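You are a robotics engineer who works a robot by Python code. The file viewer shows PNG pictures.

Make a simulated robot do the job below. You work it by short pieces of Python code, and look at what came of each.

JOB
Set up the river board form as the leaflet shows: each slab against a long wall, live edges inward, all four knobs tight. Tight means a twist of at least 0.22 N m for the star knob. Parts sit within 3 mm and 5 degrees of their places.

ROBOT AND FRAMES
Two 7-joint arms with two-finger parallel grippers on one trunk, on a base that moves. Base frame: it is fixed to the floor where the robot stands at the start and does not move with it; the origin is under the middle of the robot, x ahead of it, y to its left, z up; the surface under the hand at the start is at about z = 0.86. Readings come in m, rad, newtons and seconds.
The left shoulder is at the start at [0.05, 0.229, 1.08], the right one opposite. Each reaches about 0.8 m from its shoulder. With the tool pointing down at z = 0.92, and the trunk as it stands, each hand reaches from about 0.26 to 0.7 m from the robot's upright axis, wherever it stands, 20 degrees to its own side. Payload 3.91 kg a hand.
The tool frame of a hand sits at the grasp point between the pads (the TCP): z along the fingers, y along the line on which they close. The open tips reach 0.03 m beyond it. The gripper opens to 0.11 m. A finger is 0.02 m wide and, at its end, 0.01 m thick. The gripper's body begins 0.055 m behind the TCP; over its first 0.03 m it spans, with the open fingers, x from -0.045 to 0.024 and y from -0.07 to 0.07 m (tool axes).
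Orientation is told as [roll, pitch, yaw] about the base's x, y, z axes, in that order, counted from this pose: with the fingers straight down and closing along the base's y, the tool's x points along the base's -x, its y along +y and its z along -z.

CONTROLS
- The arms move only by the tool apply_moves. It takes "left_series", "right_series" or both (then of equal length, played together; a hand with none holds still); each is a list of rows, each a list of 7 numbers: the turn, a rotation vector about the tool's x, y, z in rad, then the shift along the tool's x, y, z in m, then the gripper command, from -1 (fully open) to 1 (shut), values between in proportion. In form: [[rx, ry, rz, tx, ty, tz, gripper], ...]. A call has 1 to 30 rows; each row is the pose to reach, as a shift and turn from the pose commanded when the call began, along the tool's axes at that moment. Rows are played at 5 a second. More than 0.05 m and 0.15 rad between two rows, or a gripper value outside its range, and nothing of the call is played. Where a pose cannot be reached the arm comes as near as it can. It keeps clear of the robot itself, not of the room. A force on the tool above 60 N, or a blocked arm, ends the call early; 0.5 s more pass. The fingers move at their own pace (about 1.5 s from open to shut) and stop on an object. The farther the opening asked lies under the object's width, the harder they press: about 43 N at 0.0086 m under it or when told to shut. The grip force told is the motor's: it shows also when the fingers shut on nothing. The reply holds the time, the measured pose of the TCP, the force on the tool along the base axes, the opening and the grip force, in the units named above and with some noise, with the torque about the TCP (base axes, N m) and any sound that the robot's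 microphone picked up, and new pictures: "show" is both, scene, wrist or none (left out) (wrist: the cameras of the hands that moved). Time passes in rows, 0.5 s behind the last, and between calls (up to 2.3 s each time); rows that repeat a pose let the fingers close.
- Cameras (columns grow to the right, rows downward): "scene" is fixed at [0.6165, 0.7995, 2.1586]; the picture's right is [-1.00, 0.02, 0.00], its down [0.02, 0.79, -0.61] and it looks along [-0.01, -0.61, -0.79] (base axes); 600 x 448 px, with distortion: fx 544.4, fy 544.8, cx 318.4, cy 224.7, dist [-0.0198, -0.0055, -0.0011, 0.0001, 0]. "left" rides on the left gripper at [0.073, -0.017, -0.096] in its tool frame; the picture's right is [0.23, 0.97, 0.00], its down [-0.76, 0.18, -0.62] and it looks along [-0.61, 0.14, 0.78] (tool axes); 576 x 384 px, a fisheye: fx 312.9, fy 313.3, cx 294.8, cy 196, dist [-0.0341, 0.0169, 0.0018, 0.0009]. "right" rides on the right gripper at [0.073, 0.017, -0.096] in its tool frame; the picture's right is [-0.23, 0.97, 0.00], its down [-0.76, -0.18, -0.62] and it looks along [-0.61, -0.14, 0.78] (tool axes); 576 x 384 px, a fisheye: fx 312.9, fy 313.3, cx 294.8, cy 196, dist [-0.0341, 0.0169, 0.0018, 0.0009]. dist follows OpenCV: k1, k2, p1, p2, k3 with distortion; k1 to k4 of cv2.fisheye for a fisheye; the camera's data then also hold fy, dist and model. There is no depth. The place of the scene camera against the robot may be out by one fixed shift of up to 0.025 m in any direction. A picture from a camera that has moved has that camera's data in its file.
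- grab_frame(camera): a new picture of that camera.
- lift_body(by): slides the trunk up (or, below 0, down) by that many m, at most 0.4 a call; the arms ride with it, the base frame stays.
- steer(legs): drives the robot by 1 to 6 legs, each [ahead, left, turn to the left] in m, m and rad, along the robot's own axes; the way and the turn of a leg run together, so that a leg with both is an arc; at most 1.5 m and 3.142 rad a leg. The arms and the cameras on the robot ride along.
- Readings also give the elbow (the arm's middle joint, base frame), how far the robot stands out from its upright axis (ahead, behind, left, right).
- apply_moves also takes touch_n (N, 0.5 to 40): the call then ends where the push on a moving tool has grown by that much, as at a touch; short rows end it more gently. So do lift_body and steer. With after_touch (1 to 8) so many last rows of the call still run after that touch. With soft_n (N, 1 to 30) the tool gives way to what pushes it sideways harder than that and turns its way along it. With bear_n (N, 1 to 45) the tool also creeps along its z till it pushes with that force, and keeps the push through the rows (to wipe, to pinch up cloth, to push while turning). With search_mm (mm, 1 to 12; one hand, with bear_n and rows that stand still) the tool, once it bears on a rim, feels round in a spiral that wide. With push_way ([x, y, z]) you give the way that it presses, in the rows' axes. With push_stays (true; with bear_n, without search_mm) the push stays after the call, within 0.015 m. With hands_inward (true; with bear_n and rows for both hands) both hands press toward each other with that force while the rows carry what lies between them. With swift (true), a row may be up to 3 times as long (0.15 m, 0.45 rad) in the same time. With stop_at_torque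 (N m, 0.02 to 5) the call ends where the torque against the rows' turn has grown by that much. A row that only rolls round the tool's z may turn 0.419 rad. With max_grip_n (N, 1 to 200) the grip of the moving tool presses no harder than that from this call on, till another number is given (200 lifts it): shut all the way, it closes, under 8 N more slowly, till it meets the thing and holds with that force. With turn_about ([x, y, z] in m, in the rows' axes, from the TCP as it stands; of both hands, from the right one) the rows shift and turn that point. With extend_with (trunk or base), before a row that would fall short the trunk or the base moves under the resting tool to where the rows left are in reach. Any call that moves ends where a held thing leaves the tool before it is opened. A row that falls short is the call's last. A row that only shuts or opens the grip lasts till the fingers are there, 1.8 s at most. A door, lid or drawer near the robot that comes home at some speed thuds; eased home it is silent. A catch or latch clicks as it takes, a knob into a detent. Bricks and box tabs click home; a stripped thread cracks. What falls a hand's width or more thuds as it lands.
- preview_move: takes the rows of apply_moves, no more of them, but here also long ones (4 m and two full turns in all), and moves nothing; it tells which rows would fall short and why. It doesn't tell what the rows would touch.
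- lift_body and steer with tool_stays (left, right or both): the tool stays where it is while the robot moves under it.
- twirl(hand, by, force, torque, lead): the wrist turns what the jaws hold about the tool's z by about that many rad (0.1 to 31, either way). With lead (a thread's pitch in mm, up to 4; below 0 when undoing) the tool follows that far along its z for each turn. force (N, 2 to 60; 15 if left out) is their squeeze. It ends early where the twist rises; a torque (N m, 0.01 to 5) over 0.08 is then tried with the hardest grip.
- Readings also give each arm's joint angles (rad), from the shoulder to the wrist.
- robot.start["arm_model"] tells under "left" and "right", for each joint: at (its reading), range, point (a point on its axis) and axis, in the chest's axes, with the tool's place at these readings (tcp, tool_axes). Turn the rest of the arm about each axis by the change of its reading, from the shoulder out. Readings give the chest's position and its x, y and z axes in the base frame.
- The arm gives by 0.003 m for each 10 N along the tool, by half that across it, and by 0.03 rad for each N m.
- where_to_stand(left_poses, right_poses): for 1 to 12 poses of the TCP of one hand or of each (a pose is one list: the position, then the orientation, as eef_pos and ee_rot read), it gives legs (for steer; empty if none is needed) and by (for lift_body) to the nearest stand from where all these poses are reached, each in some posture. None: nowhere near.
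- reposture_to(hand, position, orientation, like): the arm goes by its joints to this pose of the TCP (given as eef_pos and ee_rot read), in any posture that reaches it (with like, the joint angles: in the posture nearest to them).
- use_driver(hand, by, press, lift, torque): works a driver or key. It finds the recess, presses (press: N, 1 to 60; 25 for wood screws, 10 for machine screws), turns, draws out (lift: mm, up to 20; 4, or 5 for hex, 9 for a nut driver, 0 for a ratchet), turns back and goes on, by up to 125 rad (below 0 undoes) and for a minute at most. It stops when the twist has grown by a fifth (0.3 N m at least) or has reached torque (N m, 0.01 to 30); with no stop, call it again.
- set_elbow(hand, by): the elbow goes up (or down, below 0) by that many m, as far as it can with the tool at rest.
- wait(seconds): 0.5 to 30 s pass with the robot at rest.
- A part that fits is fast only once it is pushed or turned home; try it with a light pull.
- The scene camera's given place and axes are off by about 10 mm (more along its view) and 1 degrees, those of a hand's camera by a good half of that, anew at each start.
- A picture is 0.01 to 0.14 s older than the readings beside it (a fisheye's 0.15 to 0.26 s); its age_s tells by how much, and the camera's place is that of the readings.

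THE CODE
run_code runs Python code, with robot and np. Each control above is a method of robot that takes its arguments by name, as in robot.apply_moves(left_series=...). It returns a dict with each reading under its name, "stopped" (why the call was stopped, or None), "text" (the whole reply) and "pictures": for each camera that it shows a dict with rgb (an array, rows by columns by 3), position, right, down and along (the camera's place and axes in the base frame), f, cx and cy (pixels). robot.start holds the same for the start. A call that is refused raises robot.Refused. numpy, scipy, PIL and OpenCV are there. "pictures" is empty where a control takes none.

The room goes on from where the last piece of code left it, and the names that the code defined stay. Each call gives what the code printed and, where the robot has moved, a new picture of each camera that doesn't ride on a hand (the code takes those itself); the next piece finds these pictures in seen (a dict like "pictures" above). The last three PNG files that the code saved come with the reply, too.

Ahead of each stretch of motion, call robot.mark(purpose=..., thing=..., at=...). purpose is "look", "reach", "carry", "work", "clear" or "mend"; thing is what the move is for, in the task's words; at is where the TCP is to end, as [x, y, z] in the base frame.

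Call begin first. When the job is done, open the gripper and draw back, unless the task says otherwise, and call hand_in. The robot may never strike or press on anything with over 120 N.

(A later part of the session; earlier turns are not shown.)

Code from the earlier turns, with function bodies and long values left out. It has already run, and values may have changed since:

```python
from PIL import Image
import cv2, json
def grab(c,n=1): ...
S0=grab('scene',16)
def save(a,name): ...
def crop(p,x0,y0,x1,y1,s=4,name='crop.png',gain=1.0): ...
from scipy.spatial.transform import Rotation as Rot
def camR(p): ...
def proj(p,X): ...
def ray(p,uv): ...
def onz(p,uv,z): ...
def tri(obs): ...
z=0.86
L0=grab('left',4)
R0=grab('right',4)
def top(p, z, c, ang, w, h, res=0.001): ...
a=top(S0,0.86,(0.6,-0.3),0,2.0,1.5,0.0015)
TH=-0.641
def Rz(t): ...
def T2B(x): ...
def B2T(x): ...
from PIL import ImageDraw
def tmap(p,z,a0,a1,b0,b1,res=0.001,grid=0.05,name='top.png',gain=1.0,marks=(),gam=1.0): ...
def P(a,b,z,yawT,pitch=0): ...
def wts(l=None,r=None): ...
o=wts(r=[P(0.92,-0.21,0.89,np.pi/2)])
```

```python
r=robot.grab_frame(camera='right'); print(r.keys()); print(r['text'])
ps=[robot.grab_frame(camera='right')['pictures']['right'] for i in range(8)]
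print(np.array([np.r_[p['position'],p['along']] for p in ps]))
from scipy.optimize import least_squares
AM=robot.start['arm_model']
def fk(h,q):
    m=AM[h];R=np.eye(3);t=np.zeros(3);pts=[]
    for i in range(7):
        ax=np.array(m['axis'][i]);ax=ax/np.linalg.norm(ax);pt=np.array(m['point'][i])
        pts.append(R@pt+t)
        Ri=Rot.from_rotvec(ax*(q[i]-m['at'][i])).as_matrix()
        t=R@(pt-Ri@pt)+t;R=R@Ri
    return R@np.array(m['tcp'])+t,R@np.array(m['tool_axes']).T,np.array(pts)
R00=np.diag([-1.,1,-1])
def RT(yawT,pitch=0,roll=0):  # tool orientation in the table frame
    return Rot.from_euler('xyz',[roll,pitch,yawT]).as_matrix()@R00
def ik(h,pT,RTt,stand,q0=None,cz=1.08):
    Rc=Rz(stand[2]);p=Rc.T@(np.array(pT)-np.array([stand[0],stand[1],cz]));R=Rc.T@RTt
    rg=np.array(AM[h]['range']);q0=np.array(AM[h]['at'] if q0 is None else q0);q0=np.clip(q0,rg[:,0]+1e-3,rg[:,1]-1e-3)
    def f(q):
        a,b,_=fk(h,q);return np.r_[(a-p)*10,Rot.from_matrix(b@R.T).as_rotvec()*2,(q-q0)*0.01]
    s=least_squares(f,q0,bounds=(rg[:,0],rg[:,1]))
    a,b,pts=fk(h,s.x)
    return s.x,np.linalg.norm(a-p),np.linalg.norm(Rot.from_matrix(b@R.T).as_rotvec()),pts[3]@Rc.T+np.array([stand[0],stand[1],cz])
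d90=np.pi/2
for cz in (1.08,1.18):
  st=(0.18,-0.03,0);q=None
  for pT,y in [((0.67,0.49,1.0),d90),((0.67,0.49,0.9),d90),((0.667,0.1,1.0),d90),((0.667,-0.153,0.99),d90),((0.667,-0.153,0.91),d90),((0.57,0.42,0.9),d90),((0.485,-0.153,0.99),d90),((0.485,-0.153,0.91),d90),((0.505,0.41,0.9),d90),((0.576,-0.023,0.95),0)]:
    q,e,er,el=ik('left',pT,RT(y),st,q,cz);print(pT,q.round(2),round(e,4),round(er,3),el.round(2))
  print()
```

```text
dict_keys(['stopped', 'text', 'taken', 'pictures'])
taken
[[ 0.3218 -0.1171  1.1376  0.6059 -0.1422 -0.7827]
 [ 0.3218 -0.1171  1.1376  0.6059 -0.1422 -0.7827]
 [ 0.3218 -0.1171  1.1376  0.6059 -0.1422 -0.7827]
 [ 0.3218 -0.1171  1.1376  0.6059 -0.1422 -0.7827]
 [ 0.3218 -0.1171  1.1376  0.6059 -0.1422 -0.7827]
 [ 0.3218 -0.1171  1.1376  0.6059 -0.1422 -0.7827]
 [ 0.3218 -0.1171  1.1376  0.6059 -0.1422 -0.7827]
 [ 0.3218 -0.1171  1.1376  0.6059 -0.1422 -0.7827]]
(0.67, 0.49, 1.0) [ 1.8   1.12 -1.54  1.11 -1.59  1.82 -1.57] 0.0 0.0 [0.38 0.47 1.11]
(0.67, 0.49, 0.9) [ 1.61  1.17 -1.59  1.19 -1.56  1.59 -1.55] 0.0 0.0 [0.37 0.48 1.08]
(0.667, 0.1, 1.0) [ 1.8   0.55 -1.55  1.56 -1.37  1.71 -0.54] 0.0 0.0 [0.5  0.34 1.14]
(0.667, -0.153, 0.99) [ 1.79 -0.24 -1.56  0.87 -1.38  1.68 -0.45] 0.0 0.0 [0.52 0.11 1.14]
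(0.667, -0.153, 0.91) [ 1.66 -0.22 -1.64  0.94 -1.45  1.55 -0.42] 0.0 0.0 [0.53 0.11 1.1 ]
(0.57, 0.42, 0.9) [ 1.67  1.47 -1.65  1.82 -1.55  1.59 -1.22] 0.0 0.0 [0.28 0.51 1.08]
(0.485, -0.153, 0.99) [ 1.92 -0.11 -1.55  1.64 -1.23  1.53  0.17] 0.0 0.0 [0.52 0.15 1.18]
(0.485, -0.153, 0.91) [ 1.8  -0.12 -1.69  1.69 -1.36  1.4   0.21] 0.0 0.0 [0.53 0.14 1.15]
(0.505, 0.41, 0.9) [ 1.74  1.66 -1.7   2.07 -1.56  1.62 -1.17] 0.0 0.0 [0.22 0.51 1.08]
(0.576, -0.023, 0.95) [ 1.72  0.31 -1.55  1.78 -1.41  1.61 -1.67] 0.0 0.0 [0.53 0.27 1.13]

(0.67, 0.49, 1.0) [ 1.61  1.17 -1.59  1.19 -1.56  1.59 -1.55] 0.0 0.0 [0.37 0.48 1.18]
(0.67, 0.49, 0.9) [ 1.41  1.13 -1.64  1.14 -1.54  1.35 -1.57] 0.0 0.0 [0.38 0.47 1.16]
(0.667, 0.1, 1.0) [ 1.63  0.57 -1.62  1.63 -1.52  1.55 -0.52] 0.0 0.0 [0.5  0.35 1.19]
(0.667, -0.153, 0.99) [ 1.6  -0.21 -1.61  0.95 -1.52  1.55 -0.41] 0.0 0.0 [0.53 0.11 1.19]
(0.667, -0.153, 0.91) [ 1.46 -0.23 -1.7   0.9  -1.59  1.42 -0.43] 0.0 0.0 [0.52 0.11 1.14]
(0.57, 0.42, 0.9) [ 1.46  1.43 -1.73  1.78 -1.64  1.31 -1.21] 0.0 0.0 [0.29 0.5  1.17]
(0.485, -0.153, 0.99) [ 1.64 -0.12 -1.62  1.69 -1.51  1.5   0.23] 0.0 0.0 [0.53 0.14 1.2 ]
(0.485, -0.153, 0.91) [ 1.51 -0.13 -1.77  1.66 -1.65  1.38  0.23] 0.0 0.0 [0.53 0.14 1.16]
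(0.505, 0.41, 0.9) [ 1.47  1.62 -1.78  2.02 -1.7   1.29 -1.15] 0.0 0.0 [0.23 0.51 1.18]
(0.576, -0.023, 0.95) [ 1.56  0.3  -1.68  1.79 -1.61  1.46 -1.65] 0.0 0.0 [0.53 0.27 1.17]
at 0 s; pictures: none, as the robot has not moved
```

```python
LOG=[];VIEWS=[]
last=robot.start
def rec(r):
    global last
    last=r;LOG.append({k:v for k,v in r.items() if k!='pictures'});return r
def stand_now():
    x,y,h=last['robot x, y, heading'];t=B2T([x,y,0]);return np.array([t[0],t[1],h-TH])
def leg_to(st):
    s=stand_now();w=st[2]-s[2]
    d=(Rz(s[2]).T@np.array([st[0]-s[0],st[1]-s[1],0]))[:2]
    V=np.eye(2) if abs(w)<1e-6 else np.array([[np.sin(w),-(1-np.cos(w))],[1-np.cos(w),np.sin(w)]])/w
    v=np.linalg.solve(V,d);return [float(v[0]),float(v[1]),float(w)]
def mark(purpose,thing,pT): robot.mark(purpose=purpose,thing=thing,at=[round(float(v),4) for v in T2B(pT)])
def view(h,n=3,tag=''):
    p=grab(h,n);p['hand']=h;p['tag']=tag
    if h!='scene':
        p['eef']=np.array(last[h+'_eef_pos']);p['rot']=np.array(last[h+'_ee_rot']);p['w']=last[h+'_gripper_width']
    VIEWS.append(p);p['id']=len(VIEWS)-1;return p
def show(p,name,s=2,gain=1.0):
    a=cv2.resize(p['rgb'].astype(np.float32)*gain,None,fx=s,fy=s,interpolation=cv2.INTER_CUBIC);save(a,name)
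V0l=view('left');V0r=view('right')
mark('reach','long wall',[0.17+0.458,-0.05+0.246,1.107])
lg=leg_to((0.17,-0.05,0));print(lg)
r=rec(robot.steer(legs=[lg]));print(r['text']);print(stand_now())
V1l=view('left');V1r=view('right');S1=view('scene',8)
show(V1l,'l.png');show(V1r,'r.png')
```

```text
[0.14934659250878274, -0.10400138925356772, -0.64]
t: 2.0
left_eef_pos: [0.6227, -0.2185, 1.1081]
left_ee_rot: [0.002, 0.002, -0.637]
left_force: [0.0, 0.1, -0.7]
left_ft_torque: [0.06, 0.01, 0.0]
left_gripper_width: 0.1099
left_gripper_force: 0.0
left_joint angles: [1.934, 0.794, -1.386, 1.557, -1.299, 2.011, -2.292]
left_elbow: [0.581, 0.0485, 1.1693]
right_eef_pos: [0.3445, -0.487, 1.0415]
right_ee_rot: [0.004, 0.001, -0.636]
right_force: [0.4, -0.5, 0.4]
right_ft_torque: [0.05, -0.02, 0.0]
right_gripper_width: 0.11
right_gripper_force: 0.1
right_joint angles: [1.616, 0.614, -1.115, 1.899, -1.367, 2.009, -1.803]
right_elbow: [0.127, -0.6461, 1.1022]
trunk travel left (down, up): [-0.3, 0.203]
robot x, y, heading: [0.1117, -0.1416, -0.639]
stands out: [0.507, 0.295, 0.503, 0.462]
chest position: [0.1081, -0.1452, 1.0807]
chest axes: [[0.8032, -0.5957, -0.0008], [0.5957, 0.8032, 0.0011], [0.0, -0.0014, 1.0]]
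[ 0.1742 -0.0467  0.002 ]
at 2 s; pictures: scene, l.png, r.png
```

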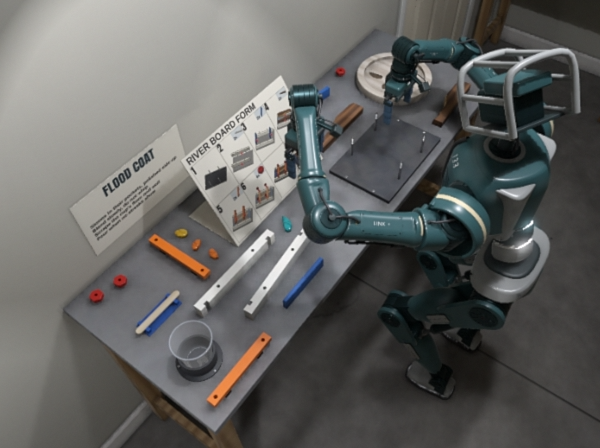

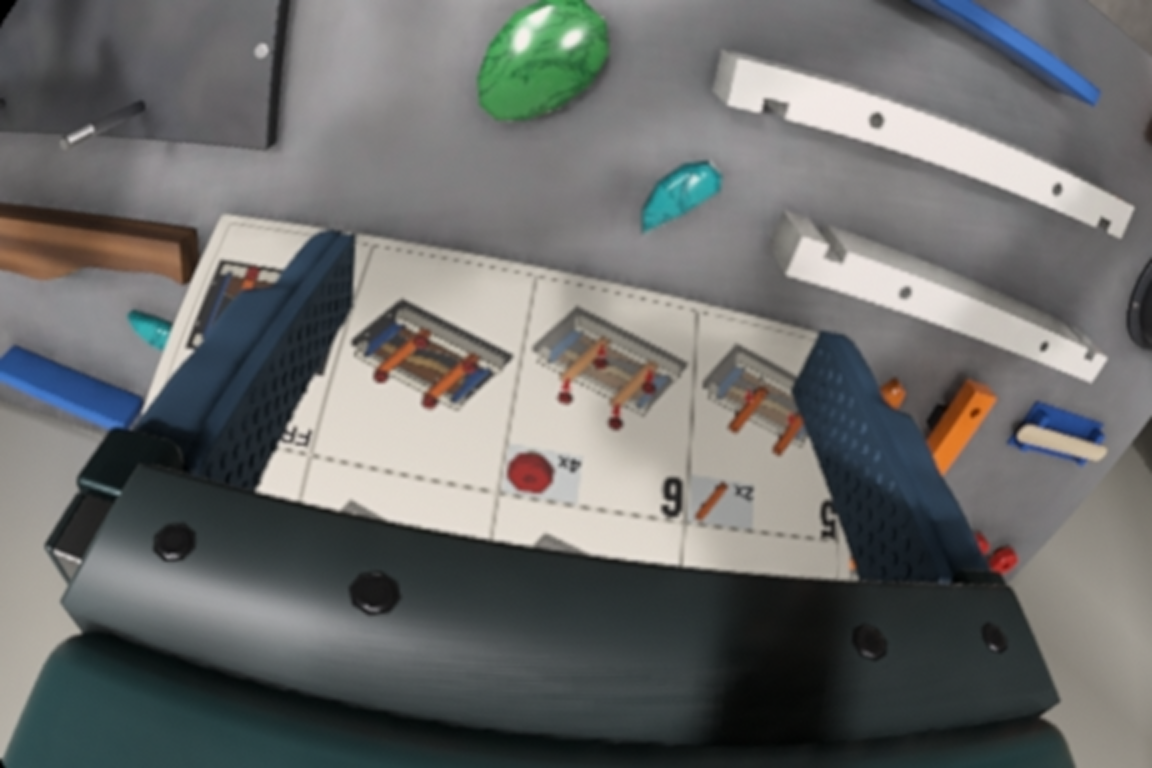

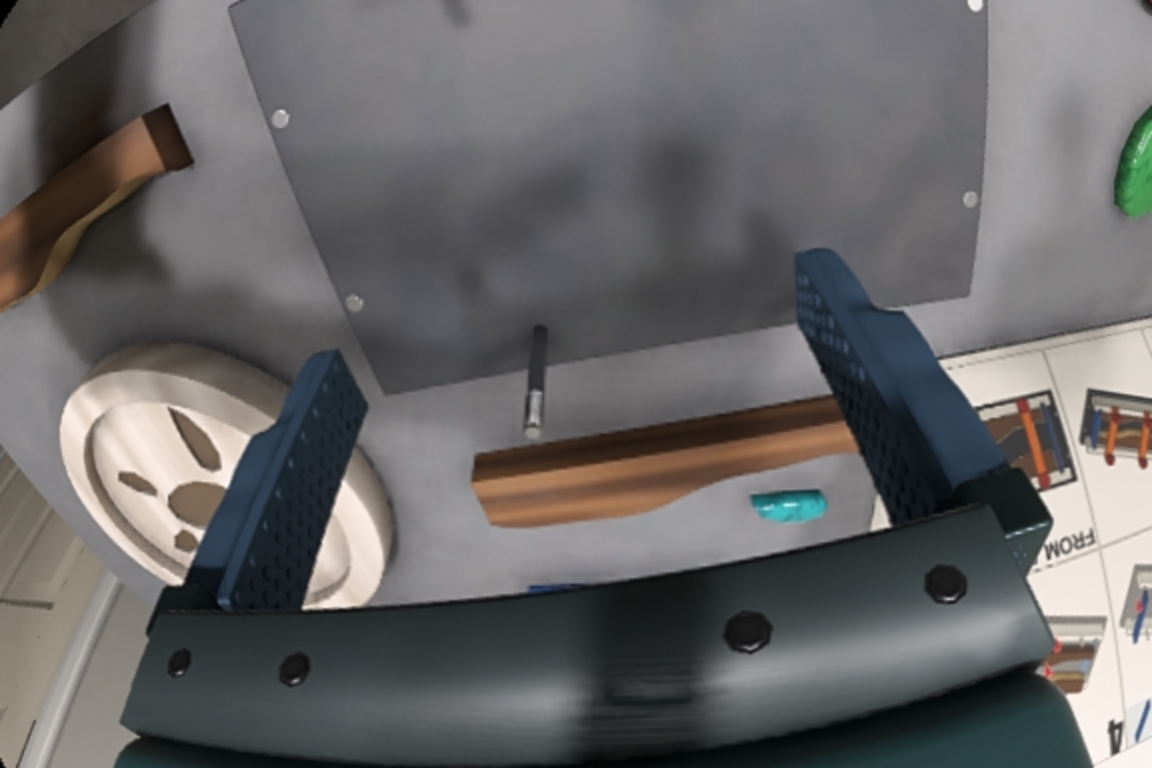

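```python
CAL={'left':np.zeros(6),'right':np.zeros(6),'scene':np.zeros(6)}
def cal(p,C=None):
    c=(CAL if C is None else C)[p['hand']]
    R=camR(p)@Rz(TH)   # rows: camera axes in the table frame
    pos=B2T(p['position'])+R.T@c[:3]
    R=Rot.from_rotvec(c[3:]).as_matrix()@R
    q=dict(p);q['position']=pos;q['right'],q['down'],q['along']=R;return q
def tmap(p,z,a0,a1,b0,b1,res=0.001,grid=0.05,name='top.png',gain=1.0,marks=(),gam=1.0):
    img=top(cal(p),z,[(a0+a1)/2,(b0+b1)/2],0,b1-b0,a1-a0,res)*gain
    img=255*(np.clip(img,0,255)/255)**gam
    im=Image.fromarray(np.clip(img,0,255).astype(np.uint8));d=ImageDraw.Draw(im,'RGBA')
    if grid:
        for a in np.arange(np.ceil(a0/grid),np.floor(a1/grid)+1)*grid:
            y=(a1-a)/res;d.line([(0,y),(im.width,y)],fill=(255,255,0,50));d.text((2,y),f'{a:.3f}',fill=(255,255,0,255))
        for b in np.arange(np.ceil(b0/grid),np.floor(b1/grid)+1)*grid:
            x=(b1-b)/res;d.line([(x,0),(x,im.height)],fill=(255,255,0,50));d.text((x+1,2),f'{b:.3f}',fill=(255,255,0,255))
    for m in marks:
        x=(b1-m[1])/res;y=(a1-m[0])/res
        d.line([(x-6,y),(x+6,y)],fill=(0,255,0,255));d.line([(x,y-6),(x,y+6)],fill=(0,255,0,255))
    if name: im.save(name)
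    return im
def blob(p,uv,r,sign,it=3):
    g=p['rgb'].mean(2) if sign>0 else p['rgb'].max(2)
    s=8;uv=np.array(uv,float)
    for i in range(it):
        k=np.arange(-int(r*s),int(r*s)+1)/s;X,Y=np.meshgrid(k,k);rr=np.hypot(X,Y)
        a=cv2.remap(g.astype(np.float32),(X+uv[0]).astype(np.float32),(Y+uv[1]).astype(np.float32),cv2.INTER_CUBIC,borderMode=cv2.BORDER_REPLICATE)*sign
        bg=np.median(a[(rr>0.85*r)&(rr<=r)]);pk=np.percentile(a[rr<0.7*r],97)
        w=np.clip((a-bg)/(pk-bg+1e-6)-0.3,0,0.4)*(rr<=r)
        uv=uv+np.array([(w*X).sum(),(w*Y).sum()])/max(w.sum(),1e-6)
    return uv
OBS={}  # (view id,name)->uv
def add(p,name,uv2,r=0,sign=0,s=2):
    uv=(np.array(uv2,float)+0.5)/s-0.5
    if sign: uv=blob(p,uv,r,sign)
    OBS[(p['id'],name)]=uv;return uv
def sheet(items,name='sheet.png',R=12,s=8,cols=7):
    n=len(items);rows=(n+cols-1)//cols;W=2*R*s
    im=Image.new('RGB',(min(cols,n)*W,rows*W));d=ImageDraw.Draw(im)
    for i,(p,uv,lab) in enumerate(items):
        k=(np.arange(W)-W/2)/s;X,Y=np.meshgrid(k+uv[0],k+uv[1])
        a=cv2.remap(p['rgb'].astype(np.float32),X.astype(np.float32),Y.astype(np.float32),cv2.INTER_CUBIC)
        x0,y0=(i%cols)*W,(i//cols)*W
        im.paste(Image.fromarray(np.clip(a,0,255).astype(np.uint8)),(x0,y0))
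        cx,cy=x0+W//2,y0+W//2
        for dx,dy in((1,0),(-1,0),(0,1),(0,-1)): d.line([(cx+3*dx,cy+3*dy),(cx+10*dx,cy+10*dy)],fill=(0,255,0))
        d.text((x0+2,y0+2),lab,fill=(255,255,0))
    im.save(name)
def osheet(ids,**k): sheet([(VIEWS[i],uv,f'{i}:{n}') for (i,n),uv in OBS.items() if i in ids],**k)
S0['hand']='scene';S0['id']=len(VIEWS);VIEWS.append(S0)
print([(v['id'],v['hand']) for v in VIEWS])
# screws: sLN left-near, sLF left-far, sRN, sRF ; stud tips tLN.. ; holes hA1 (right), hA2 (left)
add(V0l,'bar1R',(444,490),6,-1);add(V0l,'k1',(7,124),5,-1);add(V0l,'hB1',(120,360),5,-1)
add(V0r,'k1',(567,356),7,-1);add(V0r,'sLN',(291,294),7,1);add(V0r,'tLN',(71,252))
add(V1l,'sLF',(261,51),7,1);add(V1l,'hB1',(877,120),7,-1);add(V1l,'hB2',(1057,189),5,-1);add(V1l,'hA1',(906,292),6,-1);add(V1l,'hA2',(1044,346),4,-1);add(V1l,'bar2N',(975,412),4.5,-1);add(V1l,'tLF',(65,144))
add(V1r,'sRN',(281,118),7,1);add(V1r,'sRF',(354,302),7,1);add(V1r,'sLF',(970,199),7,1);add(V1r,'tRF',(533,432))
def c2(x,y): return ((x+0.5)/4-0.5+55,(y+0.5)/4-0.5+190)
for n,xy in dict(hA1=(790,241),hA2=(653,384),hB1=(950,237),hB2=(839,391),bar1R=(832,599),bar1L=(642,827),bar2N=(589,320),bar2F=(404,198),k1=(1193,134),k2=(259,359),k3=(164,419)).items():
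    add(S0,n,c2(*xy),2.8,-1,s=1)
osheet([0,1,2,3,S0['id']])
crop(S1,320,95,460,215,9,'c1.png',1.3)
```

```text
[(0, 'left'), (1, 'right'), (2, 'left'), (3, 'right'), (4, 'scene'), (5, 'scene')]
at 2 s; pictures: sheet.png, c1.png
```

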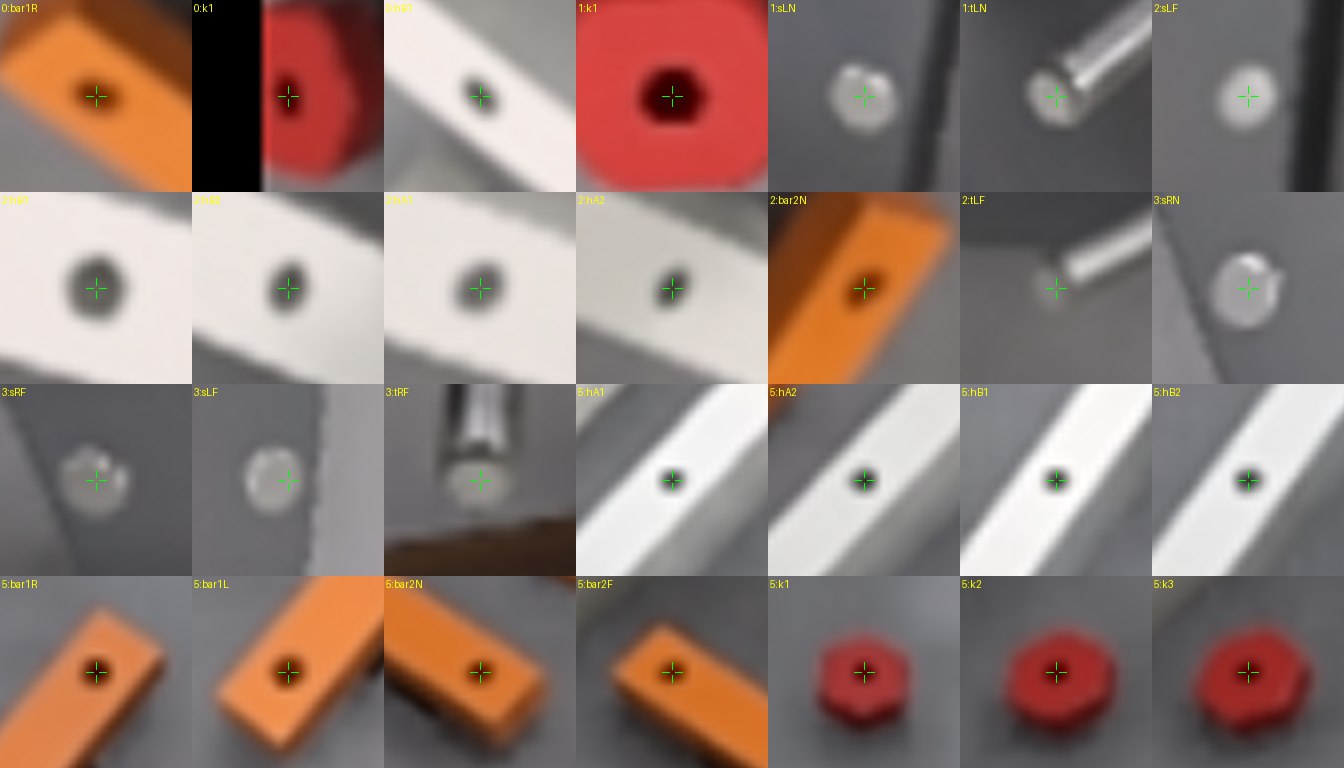

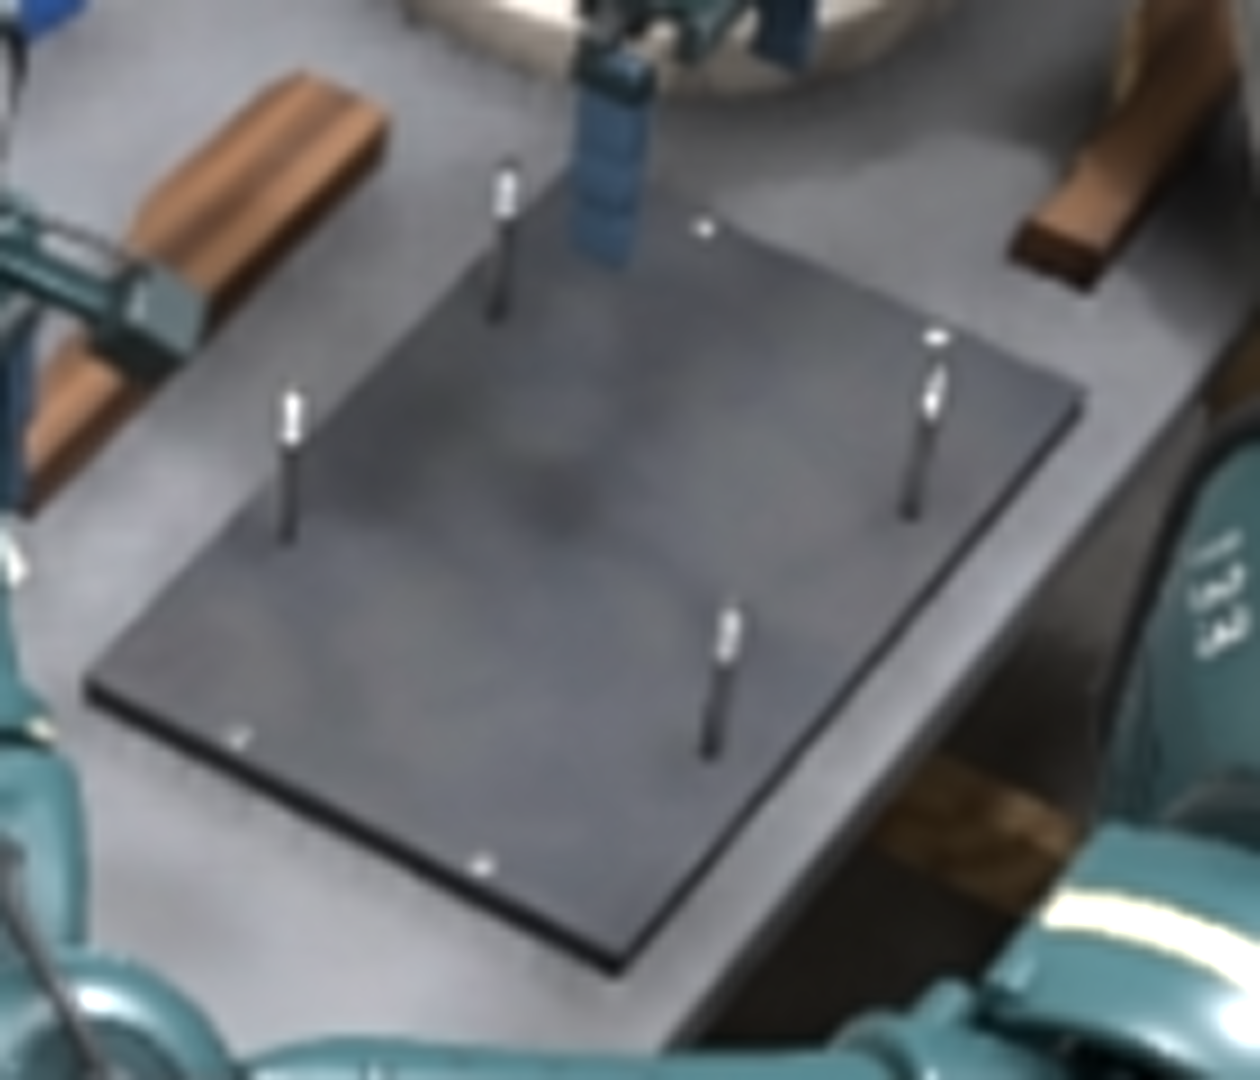

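```python
add(V1r,'sLF',(970,199));add(V1r,'sRF',(353.5,302.5));add(V1l,'tLF',(64.5,143.5))
def c1(x,y): return ((x+0.5)/9-0.5+320,(y+0.5)/9-0.5+95)
for n,xy in dict(sLF=(238,739),sLN=(481,864),sRF=(703,228),sRN=(935,336),tLF=(293,389),tRF=(508,165),tLN=(731,602),tRN=(939,367),bLF=(286,538),bRF=(495,317),bLN=(709,753),bRN=(909,516),cLF=(87,680),cLN=(619,957),cRN=(1086,391)).items():
    add(S1,n,c1(*xy),s=1)
add(V0r,'bLN',(156,186));add(V0r,'bLF',(156,429));add(V0r,'cLN',(331,190));add(V1l,'bLF',(139,107));add(V1r,'bRF',(540,331));add(V1r,'cLF',(971,295));add(V1r,'cRF',(386,394));add(V1r,'cRN',(229,9));add(V1l,'cLF',(267,148))
PT={}
def plate_pts(th):
    a0,b0,yaw,da,db,zp,zt,sa,sb,zs,ca,cb=th
    out={};R=Rz(yaw)
    for s1,n1 in((1,'L'),(-1,'R')):
        for s2,n2 in((1,'F'),(-1,'N')):
            for k,(x,y,z) in dict(t=(da,db,zt),b=(da,db,zp),s=(sa,sb,zs),c=(ca,cb,zp)).items():
                out[k+n1+n2]=np.array([a0,b0,0])+R@np.array([s2*x,s1*y,z])
    return out
PL=np.array([0.576,-0.153,0,0.091,0.073,0.87,0.94,0.05,0.163,0.872,0.115,0.172])
EXTRA=[]  # callables: pts-> residual list
def BA(verbose=True,vs=(0.0004,0.001)):
    global PL
    pn=plate_pts(PL).keys()
    names=sorted({n for (i,n) in OBS if n not in pn})
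    for n in names:
        if n not in PT:
            i=[i for (i,m) in OBS if m==n][0];PT[n]=onz(cal(VIEWS[i]),OBS[(i,n)],0.89)
    ids=sorted({i for (i,n) in OBS});hv=[i for i in ids if VIEWS[i]['hand']!='scene']
    x0=np.r_[CAL['left'],CAL['right'],CAL['scene'],PL,np.concatenate([PT[n] for n in names]),np.zeros(6*len(hv))]
    byv={i:[n for (j,n) in OBS if j==i] for i in ids};uvs={i:np.array([OBS[(i,n)] for n in byv[i]]) for i in ids}
    sg={i:np.array([(0.7 if n[0] in 'bc' and n[:3]!='bar' else 0.35) for n in byv[i]])[:,None] for i in ids}
    P0={n:PT[n].copy() for n in names}
    def un(x):
        C=dict(left=x[:6],right=x[6:12],scene=x[12:18]);pts=plate_pts(x[18:30])
        for k,n in enumerate(names): pts[n]=x[30+3*k:33+3*k]
        return C,pts,x[30+3*len(names):].reshape(-1,6)
    def f(x,det=False):
        C,pts,dv=un(x);res=[];D={}
        for i in ids:
            v=VIEWS[i];c=C[v['hand']]
            if i in hv: c=c+dv[hv.index(i)]
            e=proj(cal(v,{v['hand']:c}),np.array([pts[n] for n in byv[i]]))-uvs[i];D[i]=e
            res.append((e/sg[i]).ravel())
        if det: return D
        for h in('left','right'): res+= [C[h][:3]/0.004,C[h][3:]/0.007]
        res+=[C['scene'][:3]/0.02,C['scene'][3:]/0.015,(dv[:,:3]/vs[0]).ravel(),(dv[:,3:]/vs[1]).ravel()]
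        res+=[(pts[n]-P0[n])/0.3 for n in names]
        for ex in EXTRA: res.append(np.atleast_1d(ex(pts,C,x[18:30])))
        return np.concatenate(res)
    s=least_squares(f,x0,loss='soft_l1',f_scale=2.0,x_scale=0.001,max_nfev=30)
    C,pts,dv=un(s.x)
    for h in C: CAL[h]=C[h].copy()
    PL=s.x[18:30].copy();PT.update({n:pts[n].copy() for n in pts})
    sd=np.sqrt(np.diag(np.linalg.inv(s.jac.T@s.jac)))
    for k,i in enumerate(hv): VIEWS[i]['dv']=dv[k]
    print('cost',round(s.cost,1),'nobs',len(OBS))
    for k,h in enumerate(('left','right','scene')): print(h,CAL[h],'sd',sd[6*k:6*k+6])
    print('PL',PL,'\n sd',sd[18:30])
    if verbose:
        for k,n in enumerate(names): print(n,PT[n],sd[30+3*k:33+3*k])
    D=f(s.x,True)
    print('bad',[(i,n,D[i][k].round(1)) for i in ids for k,n in enumerate(byv[i]) if np.abs(D[i][k]).max()>0.9])
    print('dv max',np.abs(dv).max(0))
dist=lambda a,b:np.linalg.norm(a-b)
EXTRA.append(lambda p,C,pl:np.array([p['hA1'][2]-p['hA2'][2],p['hA1'][2]-p['hB1'][2],p['hA1'][2]-p['hB2'][2],dist(p['hA1'],p['hA2'])-2*pl[4],dist(p['hB1'],p['hB2'])-2*pl[4],
  p['bar1R'][2]-p['bar1L'][2],p['bar1R'][2]-p['bar2N'][2],p['bar1R'][2]-p['bar2F'][2],dist(p['bar1R'],p['bar1L'])-2*pl[3],dist(p['bar2N'],p['bar2F'])-2*pl[3],p['k1'][2]-p['k2'][2],p['k1'][2]-p['k3'][2]])/0.0002)
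BA()
```

```text
cost 48.5 nobs 52
left [ 0.0042 -0.      0.0004  0.0016  0.0046 -0.0054] sd [0.0031 0.0033 0.0031 0.0044 0.0035 0.0033]
right [-0.0008 -0.0072 -0.0043  0.0054 -0.0146 -0.0127] sd [0.0023 0.0029 0.003  0.004  0.0042 0.0035]
scene [-0.0052  0.0027 -0.0163  0.0098 -0.002  -0.0191] sd [0.0076 0.0077 0.0085 0.0042 0.004  0.004 ]
PL [ 0.5621 -0.1498 -0.0265  0.0903  0.0724  0.8694  0.9454  0.0517  0.1617  0.869   0.1121  0.1694] 
 sd [0.0028 0.0024 0.0043 0.0005 0.0005 0.0037 0.0035 0.0004 0.0009 0.0036 0.0008 0.001 ]
bar1L [0.4873 0.7931 0.8822] [0.0049 0.0057 0.0038]
bar1R [0.4833 0.6126 0.8822] [0.0042 0.0049 0.0038]
bar2F [0.937  0.5389 0.8822] [0.0056 0.0056 0.0038]
bar2N [0.7565 0.5418 0.8822] [0.0049 0.0052 0.0038]
hA1 [0.6761 0.414  0.8918] [0.0042 0.0044 0.0036]
hA2 [0.6794 0.5587 0.8918] [0.0046 0.0051 0.0036]
hB1 [0.5833 0.3474 0.8918] [0.0037 0.0038 0.0036]
hB2 [0.5716 0.4916 0.8918] [0.0041 0.0045 0.0036]
k1 [0.4943 0.1618 0.8755] [0.0031 0.0029 0.0037]
k2 [0.9296 0.6929 0.8755] [0.0065 0.0062 0.0037]
k3 [0.9477 0.7632 0.8755] [0.0068 0.0065 0.0037]
bad [(1, 'bLN', array([ 1.3, -1.5])), (1, 'bLF', array([ 0.2, -2.9])), (1, 'cLN', array([-2.2,  3.5])), (2, 'bLF', array([ 1.1, -1.2])), (3, 'sRF', array([1. , 0.2])), (3, 'cRN', array([-1.4, -0.5]))]
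dv max [0.0001 0.0001 0.0001 0.0004 0.0004 0.0012]
at 2 s; pictures: none, as the robot has not moved
```

```python
from scipy.spatial.transform import Slerp
GW={'left':0.11,'right':0.11}   # commanded opening
MOUNT={'left':[],'right':[]}
def meas(h,r=None):
    r=last if r is None else r
    return B2T(r[h+'_eef_pos']),Rz(-TH)@Rot.from_euler('xyz',r[h+'_ee_rot']).as_matrix()@R00
def eul(R): return Rot.from_matrix(R@R00).as_euler('xyz')
def note_mount(h):
    p=robot.grab_frame(camera=h)['pictures'][h];t,R=meas(h)
    MOUNT[h].append(np.r_[R.T@(B2T(p['position'])-t),Rot.from_matrix(R.T@(camR(p)@Rz(TH)).T).as_rotvec()])
for v in VIEWS:
    if v['hand']!='scene':
        t=B2T(v['eef']);R=Rz(-TH)@Rot.from_euler('xyz',v['rot']).as_matrix()@R00
        MOUNT[v['hand']].append(np.r_[R.T@(B2T(v['position'])-t),Rot.from_matrix(R.T@(camR(v)@Rz(TH)).T).as_rotvec()])
print(np.array(MOUNT['left']),np.array(MOUNT['right']))
def gcmd(w): return float(np.clip(1-2*w/0.11,-1,1))
def plan(p0,R0,w0,wps,v=0.04,om=0.135,n=None,blend=0.03):
    # wps: list of (pos,R or None,width or None); returns poses row by row
    Ps=[np.array(p0,float)];Rs=[R0];Ws=[w0]
    for w in wps:
        Ps.append(np.array(w[0],float));Rs.append(Rs[-1] if w[1] is None else w[1]);Ws.append(Ws[-1] if len(w)<3 or w[2] is None else w[2])
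    seg=[max(np.linalg.norm(Ps[i+1]-Ps[i])/v,np.linalg.norm(Rot.from_matrix(Rs[i].T@Rs[i+1]).as_rotvec())/om,1e-3) for i in range(len(wps))]
    S=np.r_[0,np.cumsum(seg)];L=S[-1];Ps=np.array(Ps);sl=Slerp(S,Rot.from_matrix(np.array(Rs)))
    N=max(int(np.ceil(L+1.5)),2) if n is None else n
    ra=min(2.0,N/2);tt=np.linspace(0,N,N*50+1);vel=np.clip(np.minimum(tt,N-tt)/ra,0,1)+1e-6
    s=np.r_[0,np.cumsum((vel[1:]+vel[:-1])/2)];s=(s/s[-1]*L)[50::50]
    out=[]
    for si in s:
        hw=min(blend/v,si,L-si);ss=np.linspace(si-hw,si+hw,9)
        p=np.array([np.interp(ss,S,Ps[:,k]).mean() for k in range(3)])
        out.append((p,sl(np.clip(si,0,L)).as_matrix(),float(np.interp(si,S,Ws))))
    return out
def rows_of(p0,R0,pl):
    return [[float(x) for x in np.r_[Rot.from_matrix(R0.T@R).as_rotvec(),R0.T@(p-p0),gcmd(w)]] for p,R,w in pl]
def status(hs=('left','right')):
    for h in hs:
        p,R=meas(h);print(h,'p',p.round(4),'rpy',eul(R).round(3),'w',last[h+'_gripper_width'],'gf',last[h+'_gripper_force'],'F',B2T(last[h+'_force']).round(1),'T',B2T(last[h+'_ft_torque']).round(2),'q',np.round(last[h+'_joint angles'],2),'el',B2T(last[h+'_elbow']).round(2))
    print('t',last['t'],'stopped',last['stopped'],{k:v for k,v in last.items() if k not in robot.start})
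POSE=meas
def go(left=None,right=None,v=0.04,om=0.135,n=None,hold=0,preview=False,blend=0.03,start=None,**kw):
    W={h:w for h,w in(('left',left),('right',right)) if w is not None}
    st={h:(start[h] if start and h in start else POSE(h)) for h in W}
    if n is None: n=max(len(plan(*st[h],GW[h],W[h],v,om,blend=blend)) for h in W)
    ser={}
    for h in W:
        pl=plan(*st[h],GW[h],W[h],v,om,n,blend);pl+=[pl[-1]]*hold
        ser[h+'_series']=rows_of(*st[h],pl);W[h]=pl
    if preview:
        print(n,robot.preview_move(**ser)['text']);return
    r=rec(robot.apply_moves(**ser,**kw))
    for h in W: GW[h]=W[h][-1][2];note_mount(h)
    status(list(W));return r
wA=(PT['hA1']+PT['hA2'])/2;d=PT['hA2']-PT['hA1'];yA=np.arctan2(d[1],d[0]);print(wA,yA)
LW=[((0.66,0.40,1.03),RT(yA),0.08)];RW=[((0.47,-0.43,1.0),RT(0.35))]
go(left=LW,right=RW,preview=True)
```

```text
[[ 0.0737 -0.0154 -0.0962 -0.568  -0.4518  1.2858]
 [ 0.0734 -0.0168 -0.0956 -0.5679 -0.45    1.287 ]] [[ 0.0736  0.0169 -0.0951 -0.4797 -0.6029  1.7249]
 [ 0.0728  0.0169 -0.0954 -0.4761 -0.6024  1.7253]]
[0.6777 0.4863 0.8918] 1.5481243792707808
13 every row is in reach
at 2 s; pictures: scene
```

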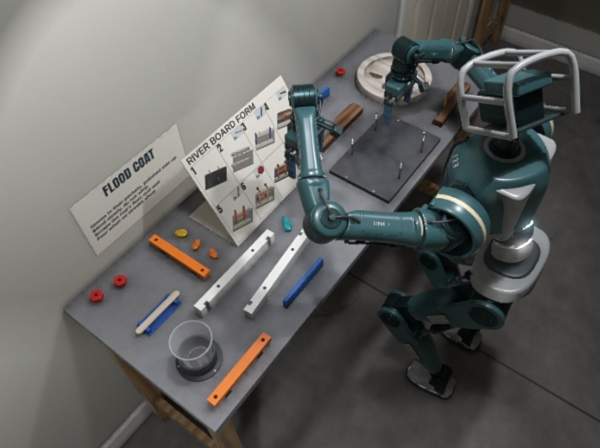

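```python
mark('reach','long wall',[wA[0],wA[1],0.895])
go(left=LW,right=RW)
V2l=view('left');V2r=view('right')
show(V2l,'l.png');show(V2r,'r.png')
print(np.array(MOUNT['left']),np.array(MOUNT['right']))
```

```text
left p [0.6588 0.4018 1.0278] rpy [0.003 0.002 1.547] w 0.0799 gf 0.1 F [ 0.6  0.1 -0.6] T [ 0.01 -0.01  0.  ] q [ 2.07  1.07 -1.87  1.3  -1.38  1.78 -1.39] el [0.37 0.44 1.15]
right p [ 0.4679 -0.4293  1.0013] rpy [-0.002  0.002  0.343] w 0.11 gf 0.0 F [ 0.4 -0.3  0.6] T [0.02 0.   0.01] q [ 1.69  1.59 -1.28  2.22 -1.31  1.9  -2.82] el [ 0.24 -0.59  1.09]
t 5.1 stopped None {"left joints allow a turn about the tool's z of": [1.571, -4.363], "right joints allow a turn about the tool's z of": [5.76, -0.175]}
[[ 0.0737 -0.0154 -0.0962 -0.568  -0.4518  1.2858]
 [ 0.0734 -0.0168 -0.0956 -0.5679 -0.45    1.287 ]
 [ 0.0732 -0.0164 -0.0967 -0.5694 -0.4523  1.2887]] [[ 0.0736  0.0169 -0.0951 -0.4797 -0.6029  1.7249]
 [ 0.0728  0.0169 -0.0954 -0.4761 -0.6024  1.7253]
 [ 0.0727  0.0163 -0.0952 -0.479  -0.6029  1.7213]]
at 5 s; pictures: scene, l.png, r.png
```

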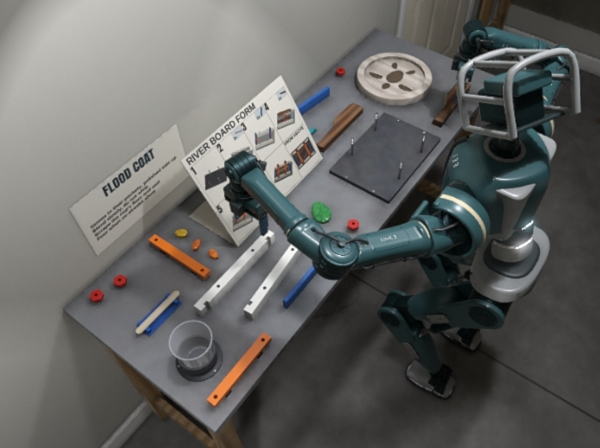

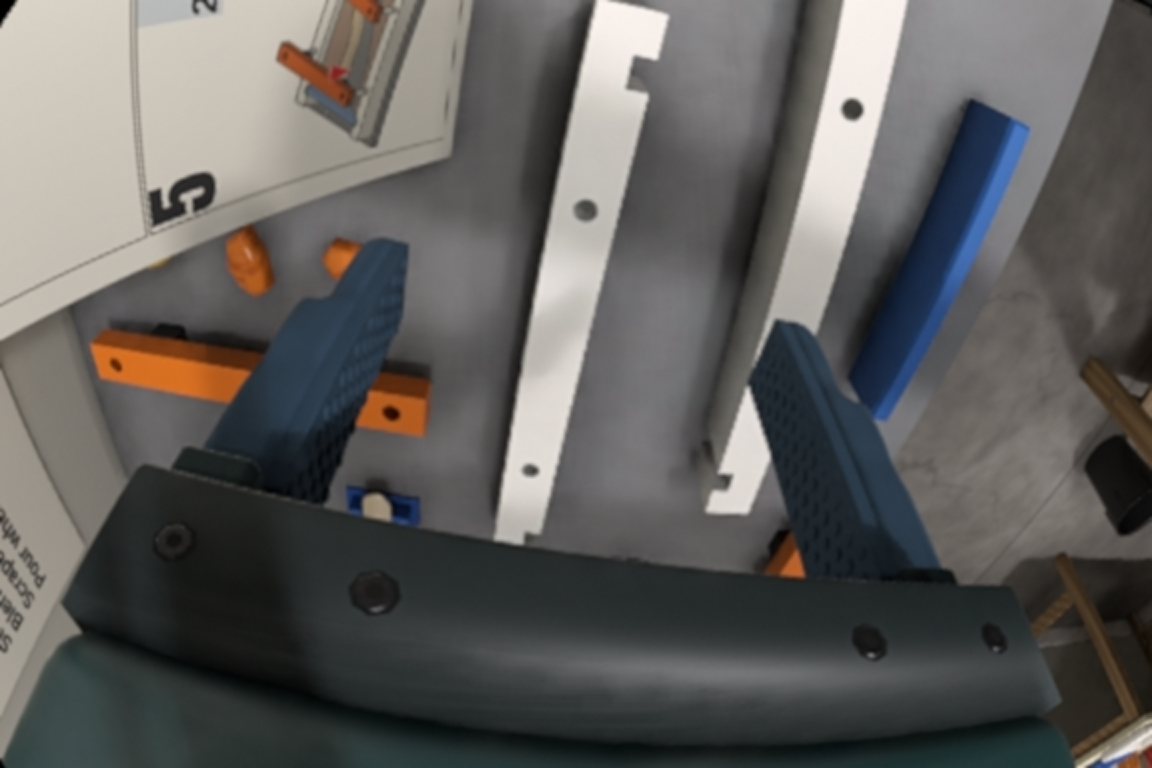

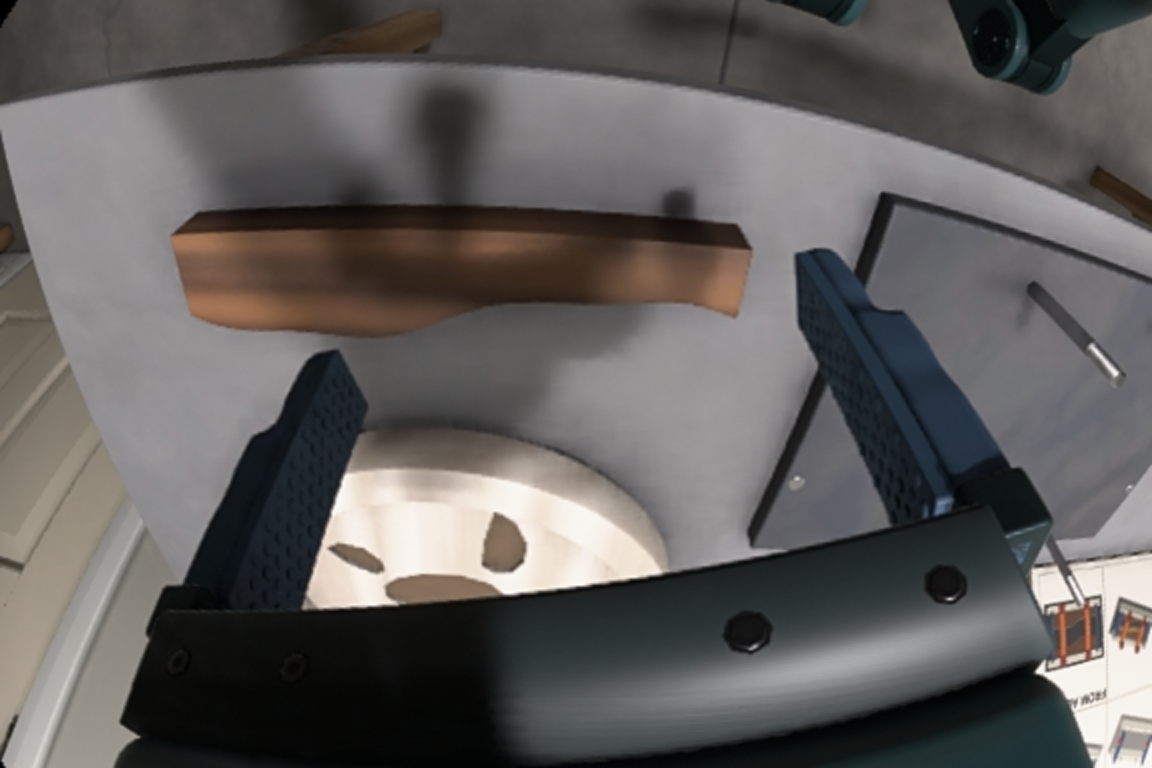

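```python
def zoom(items,name='z.png',R=20,s=10,cols=3,gain=1.0):
    # items: (p,(x2,y2)) centre in 2x pixel coordinates; ticks in 2x pixel coordinates
    n=len(items);rows=(n+cols-1)//cols;W=2*R*s
    im=Image.new('RGB',(min(cols,n)*W,rows*W));d=ImageDraw.Draw(im,'RGBA')
    for i,(p,c) in enumerate(items):
        uv=(np.array(c,float)+0.5)/2-0.5
        k=(np.arange(W)-W/2)/s;X,Y=np.meshgrid(k+uv[0],k+uv[1])
        a=cv2.remap(p['rgb'].astype(np.float32),X.astype(np.float32),Y.astype(np.float32),cv2.INTER_CUBIC)*gain
        x0,y0=(i%cols)*W,(i//cols)*W
        im.paste(Image.fromarray(np.clip(a,0,255).astype(np.uint8)),(x0,y0))
        for t in range(int(np.ceil((c[0]-2*R)/10))*10,int(c[0]+2*R),10):
            x=x0+W/2+(t-c[0])*s/2;d.line([(x,y0),(x,y0+W)],fill=(255,255,0,45));d.text((x+1,y0+1),str(t),fill=(255,255,0,255))
        for t in range(int(np.ceil((c[1]-2*R)/10))*10,int(c[1]+2*R),10):
            y=y0+W/2+(t-c[1])*s/2;d.line([(x0,y),(x0+W,y)],fill=(255,255,0,45));d.text((x0+1,y+1),str(t),fill=(255,255,0,255))
        d.rectangle([x0,y0,x0+W-1,y0+W-1],outline=(0,0,0,255))
    im.save(name)
zoom([(V2l,(385,265)),(V2l,(785,350)),(V1l,(335,260)),(V1l,(820,360)),(V0r,(335,380)),(V0r,(820,280))],gain=1.6)
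zoom([(V2r,(1115,375)),(V2r,(1035,290)),(V2r,(1075,595)),(V2r,(890,200)),(V2r,(760,540)),(V0r,(325,190)),(V0r,(155,190)),(V0r,(150,435)),(V0r,(115,495)),(V1l,(135,110)),(V1l,(265,140)),(V1r,(540,335))],name='z2.png',R=14,s=12,cols=4,gain=1.5)
```

```text
at 5 s; pictures: z.png, z2.png
```

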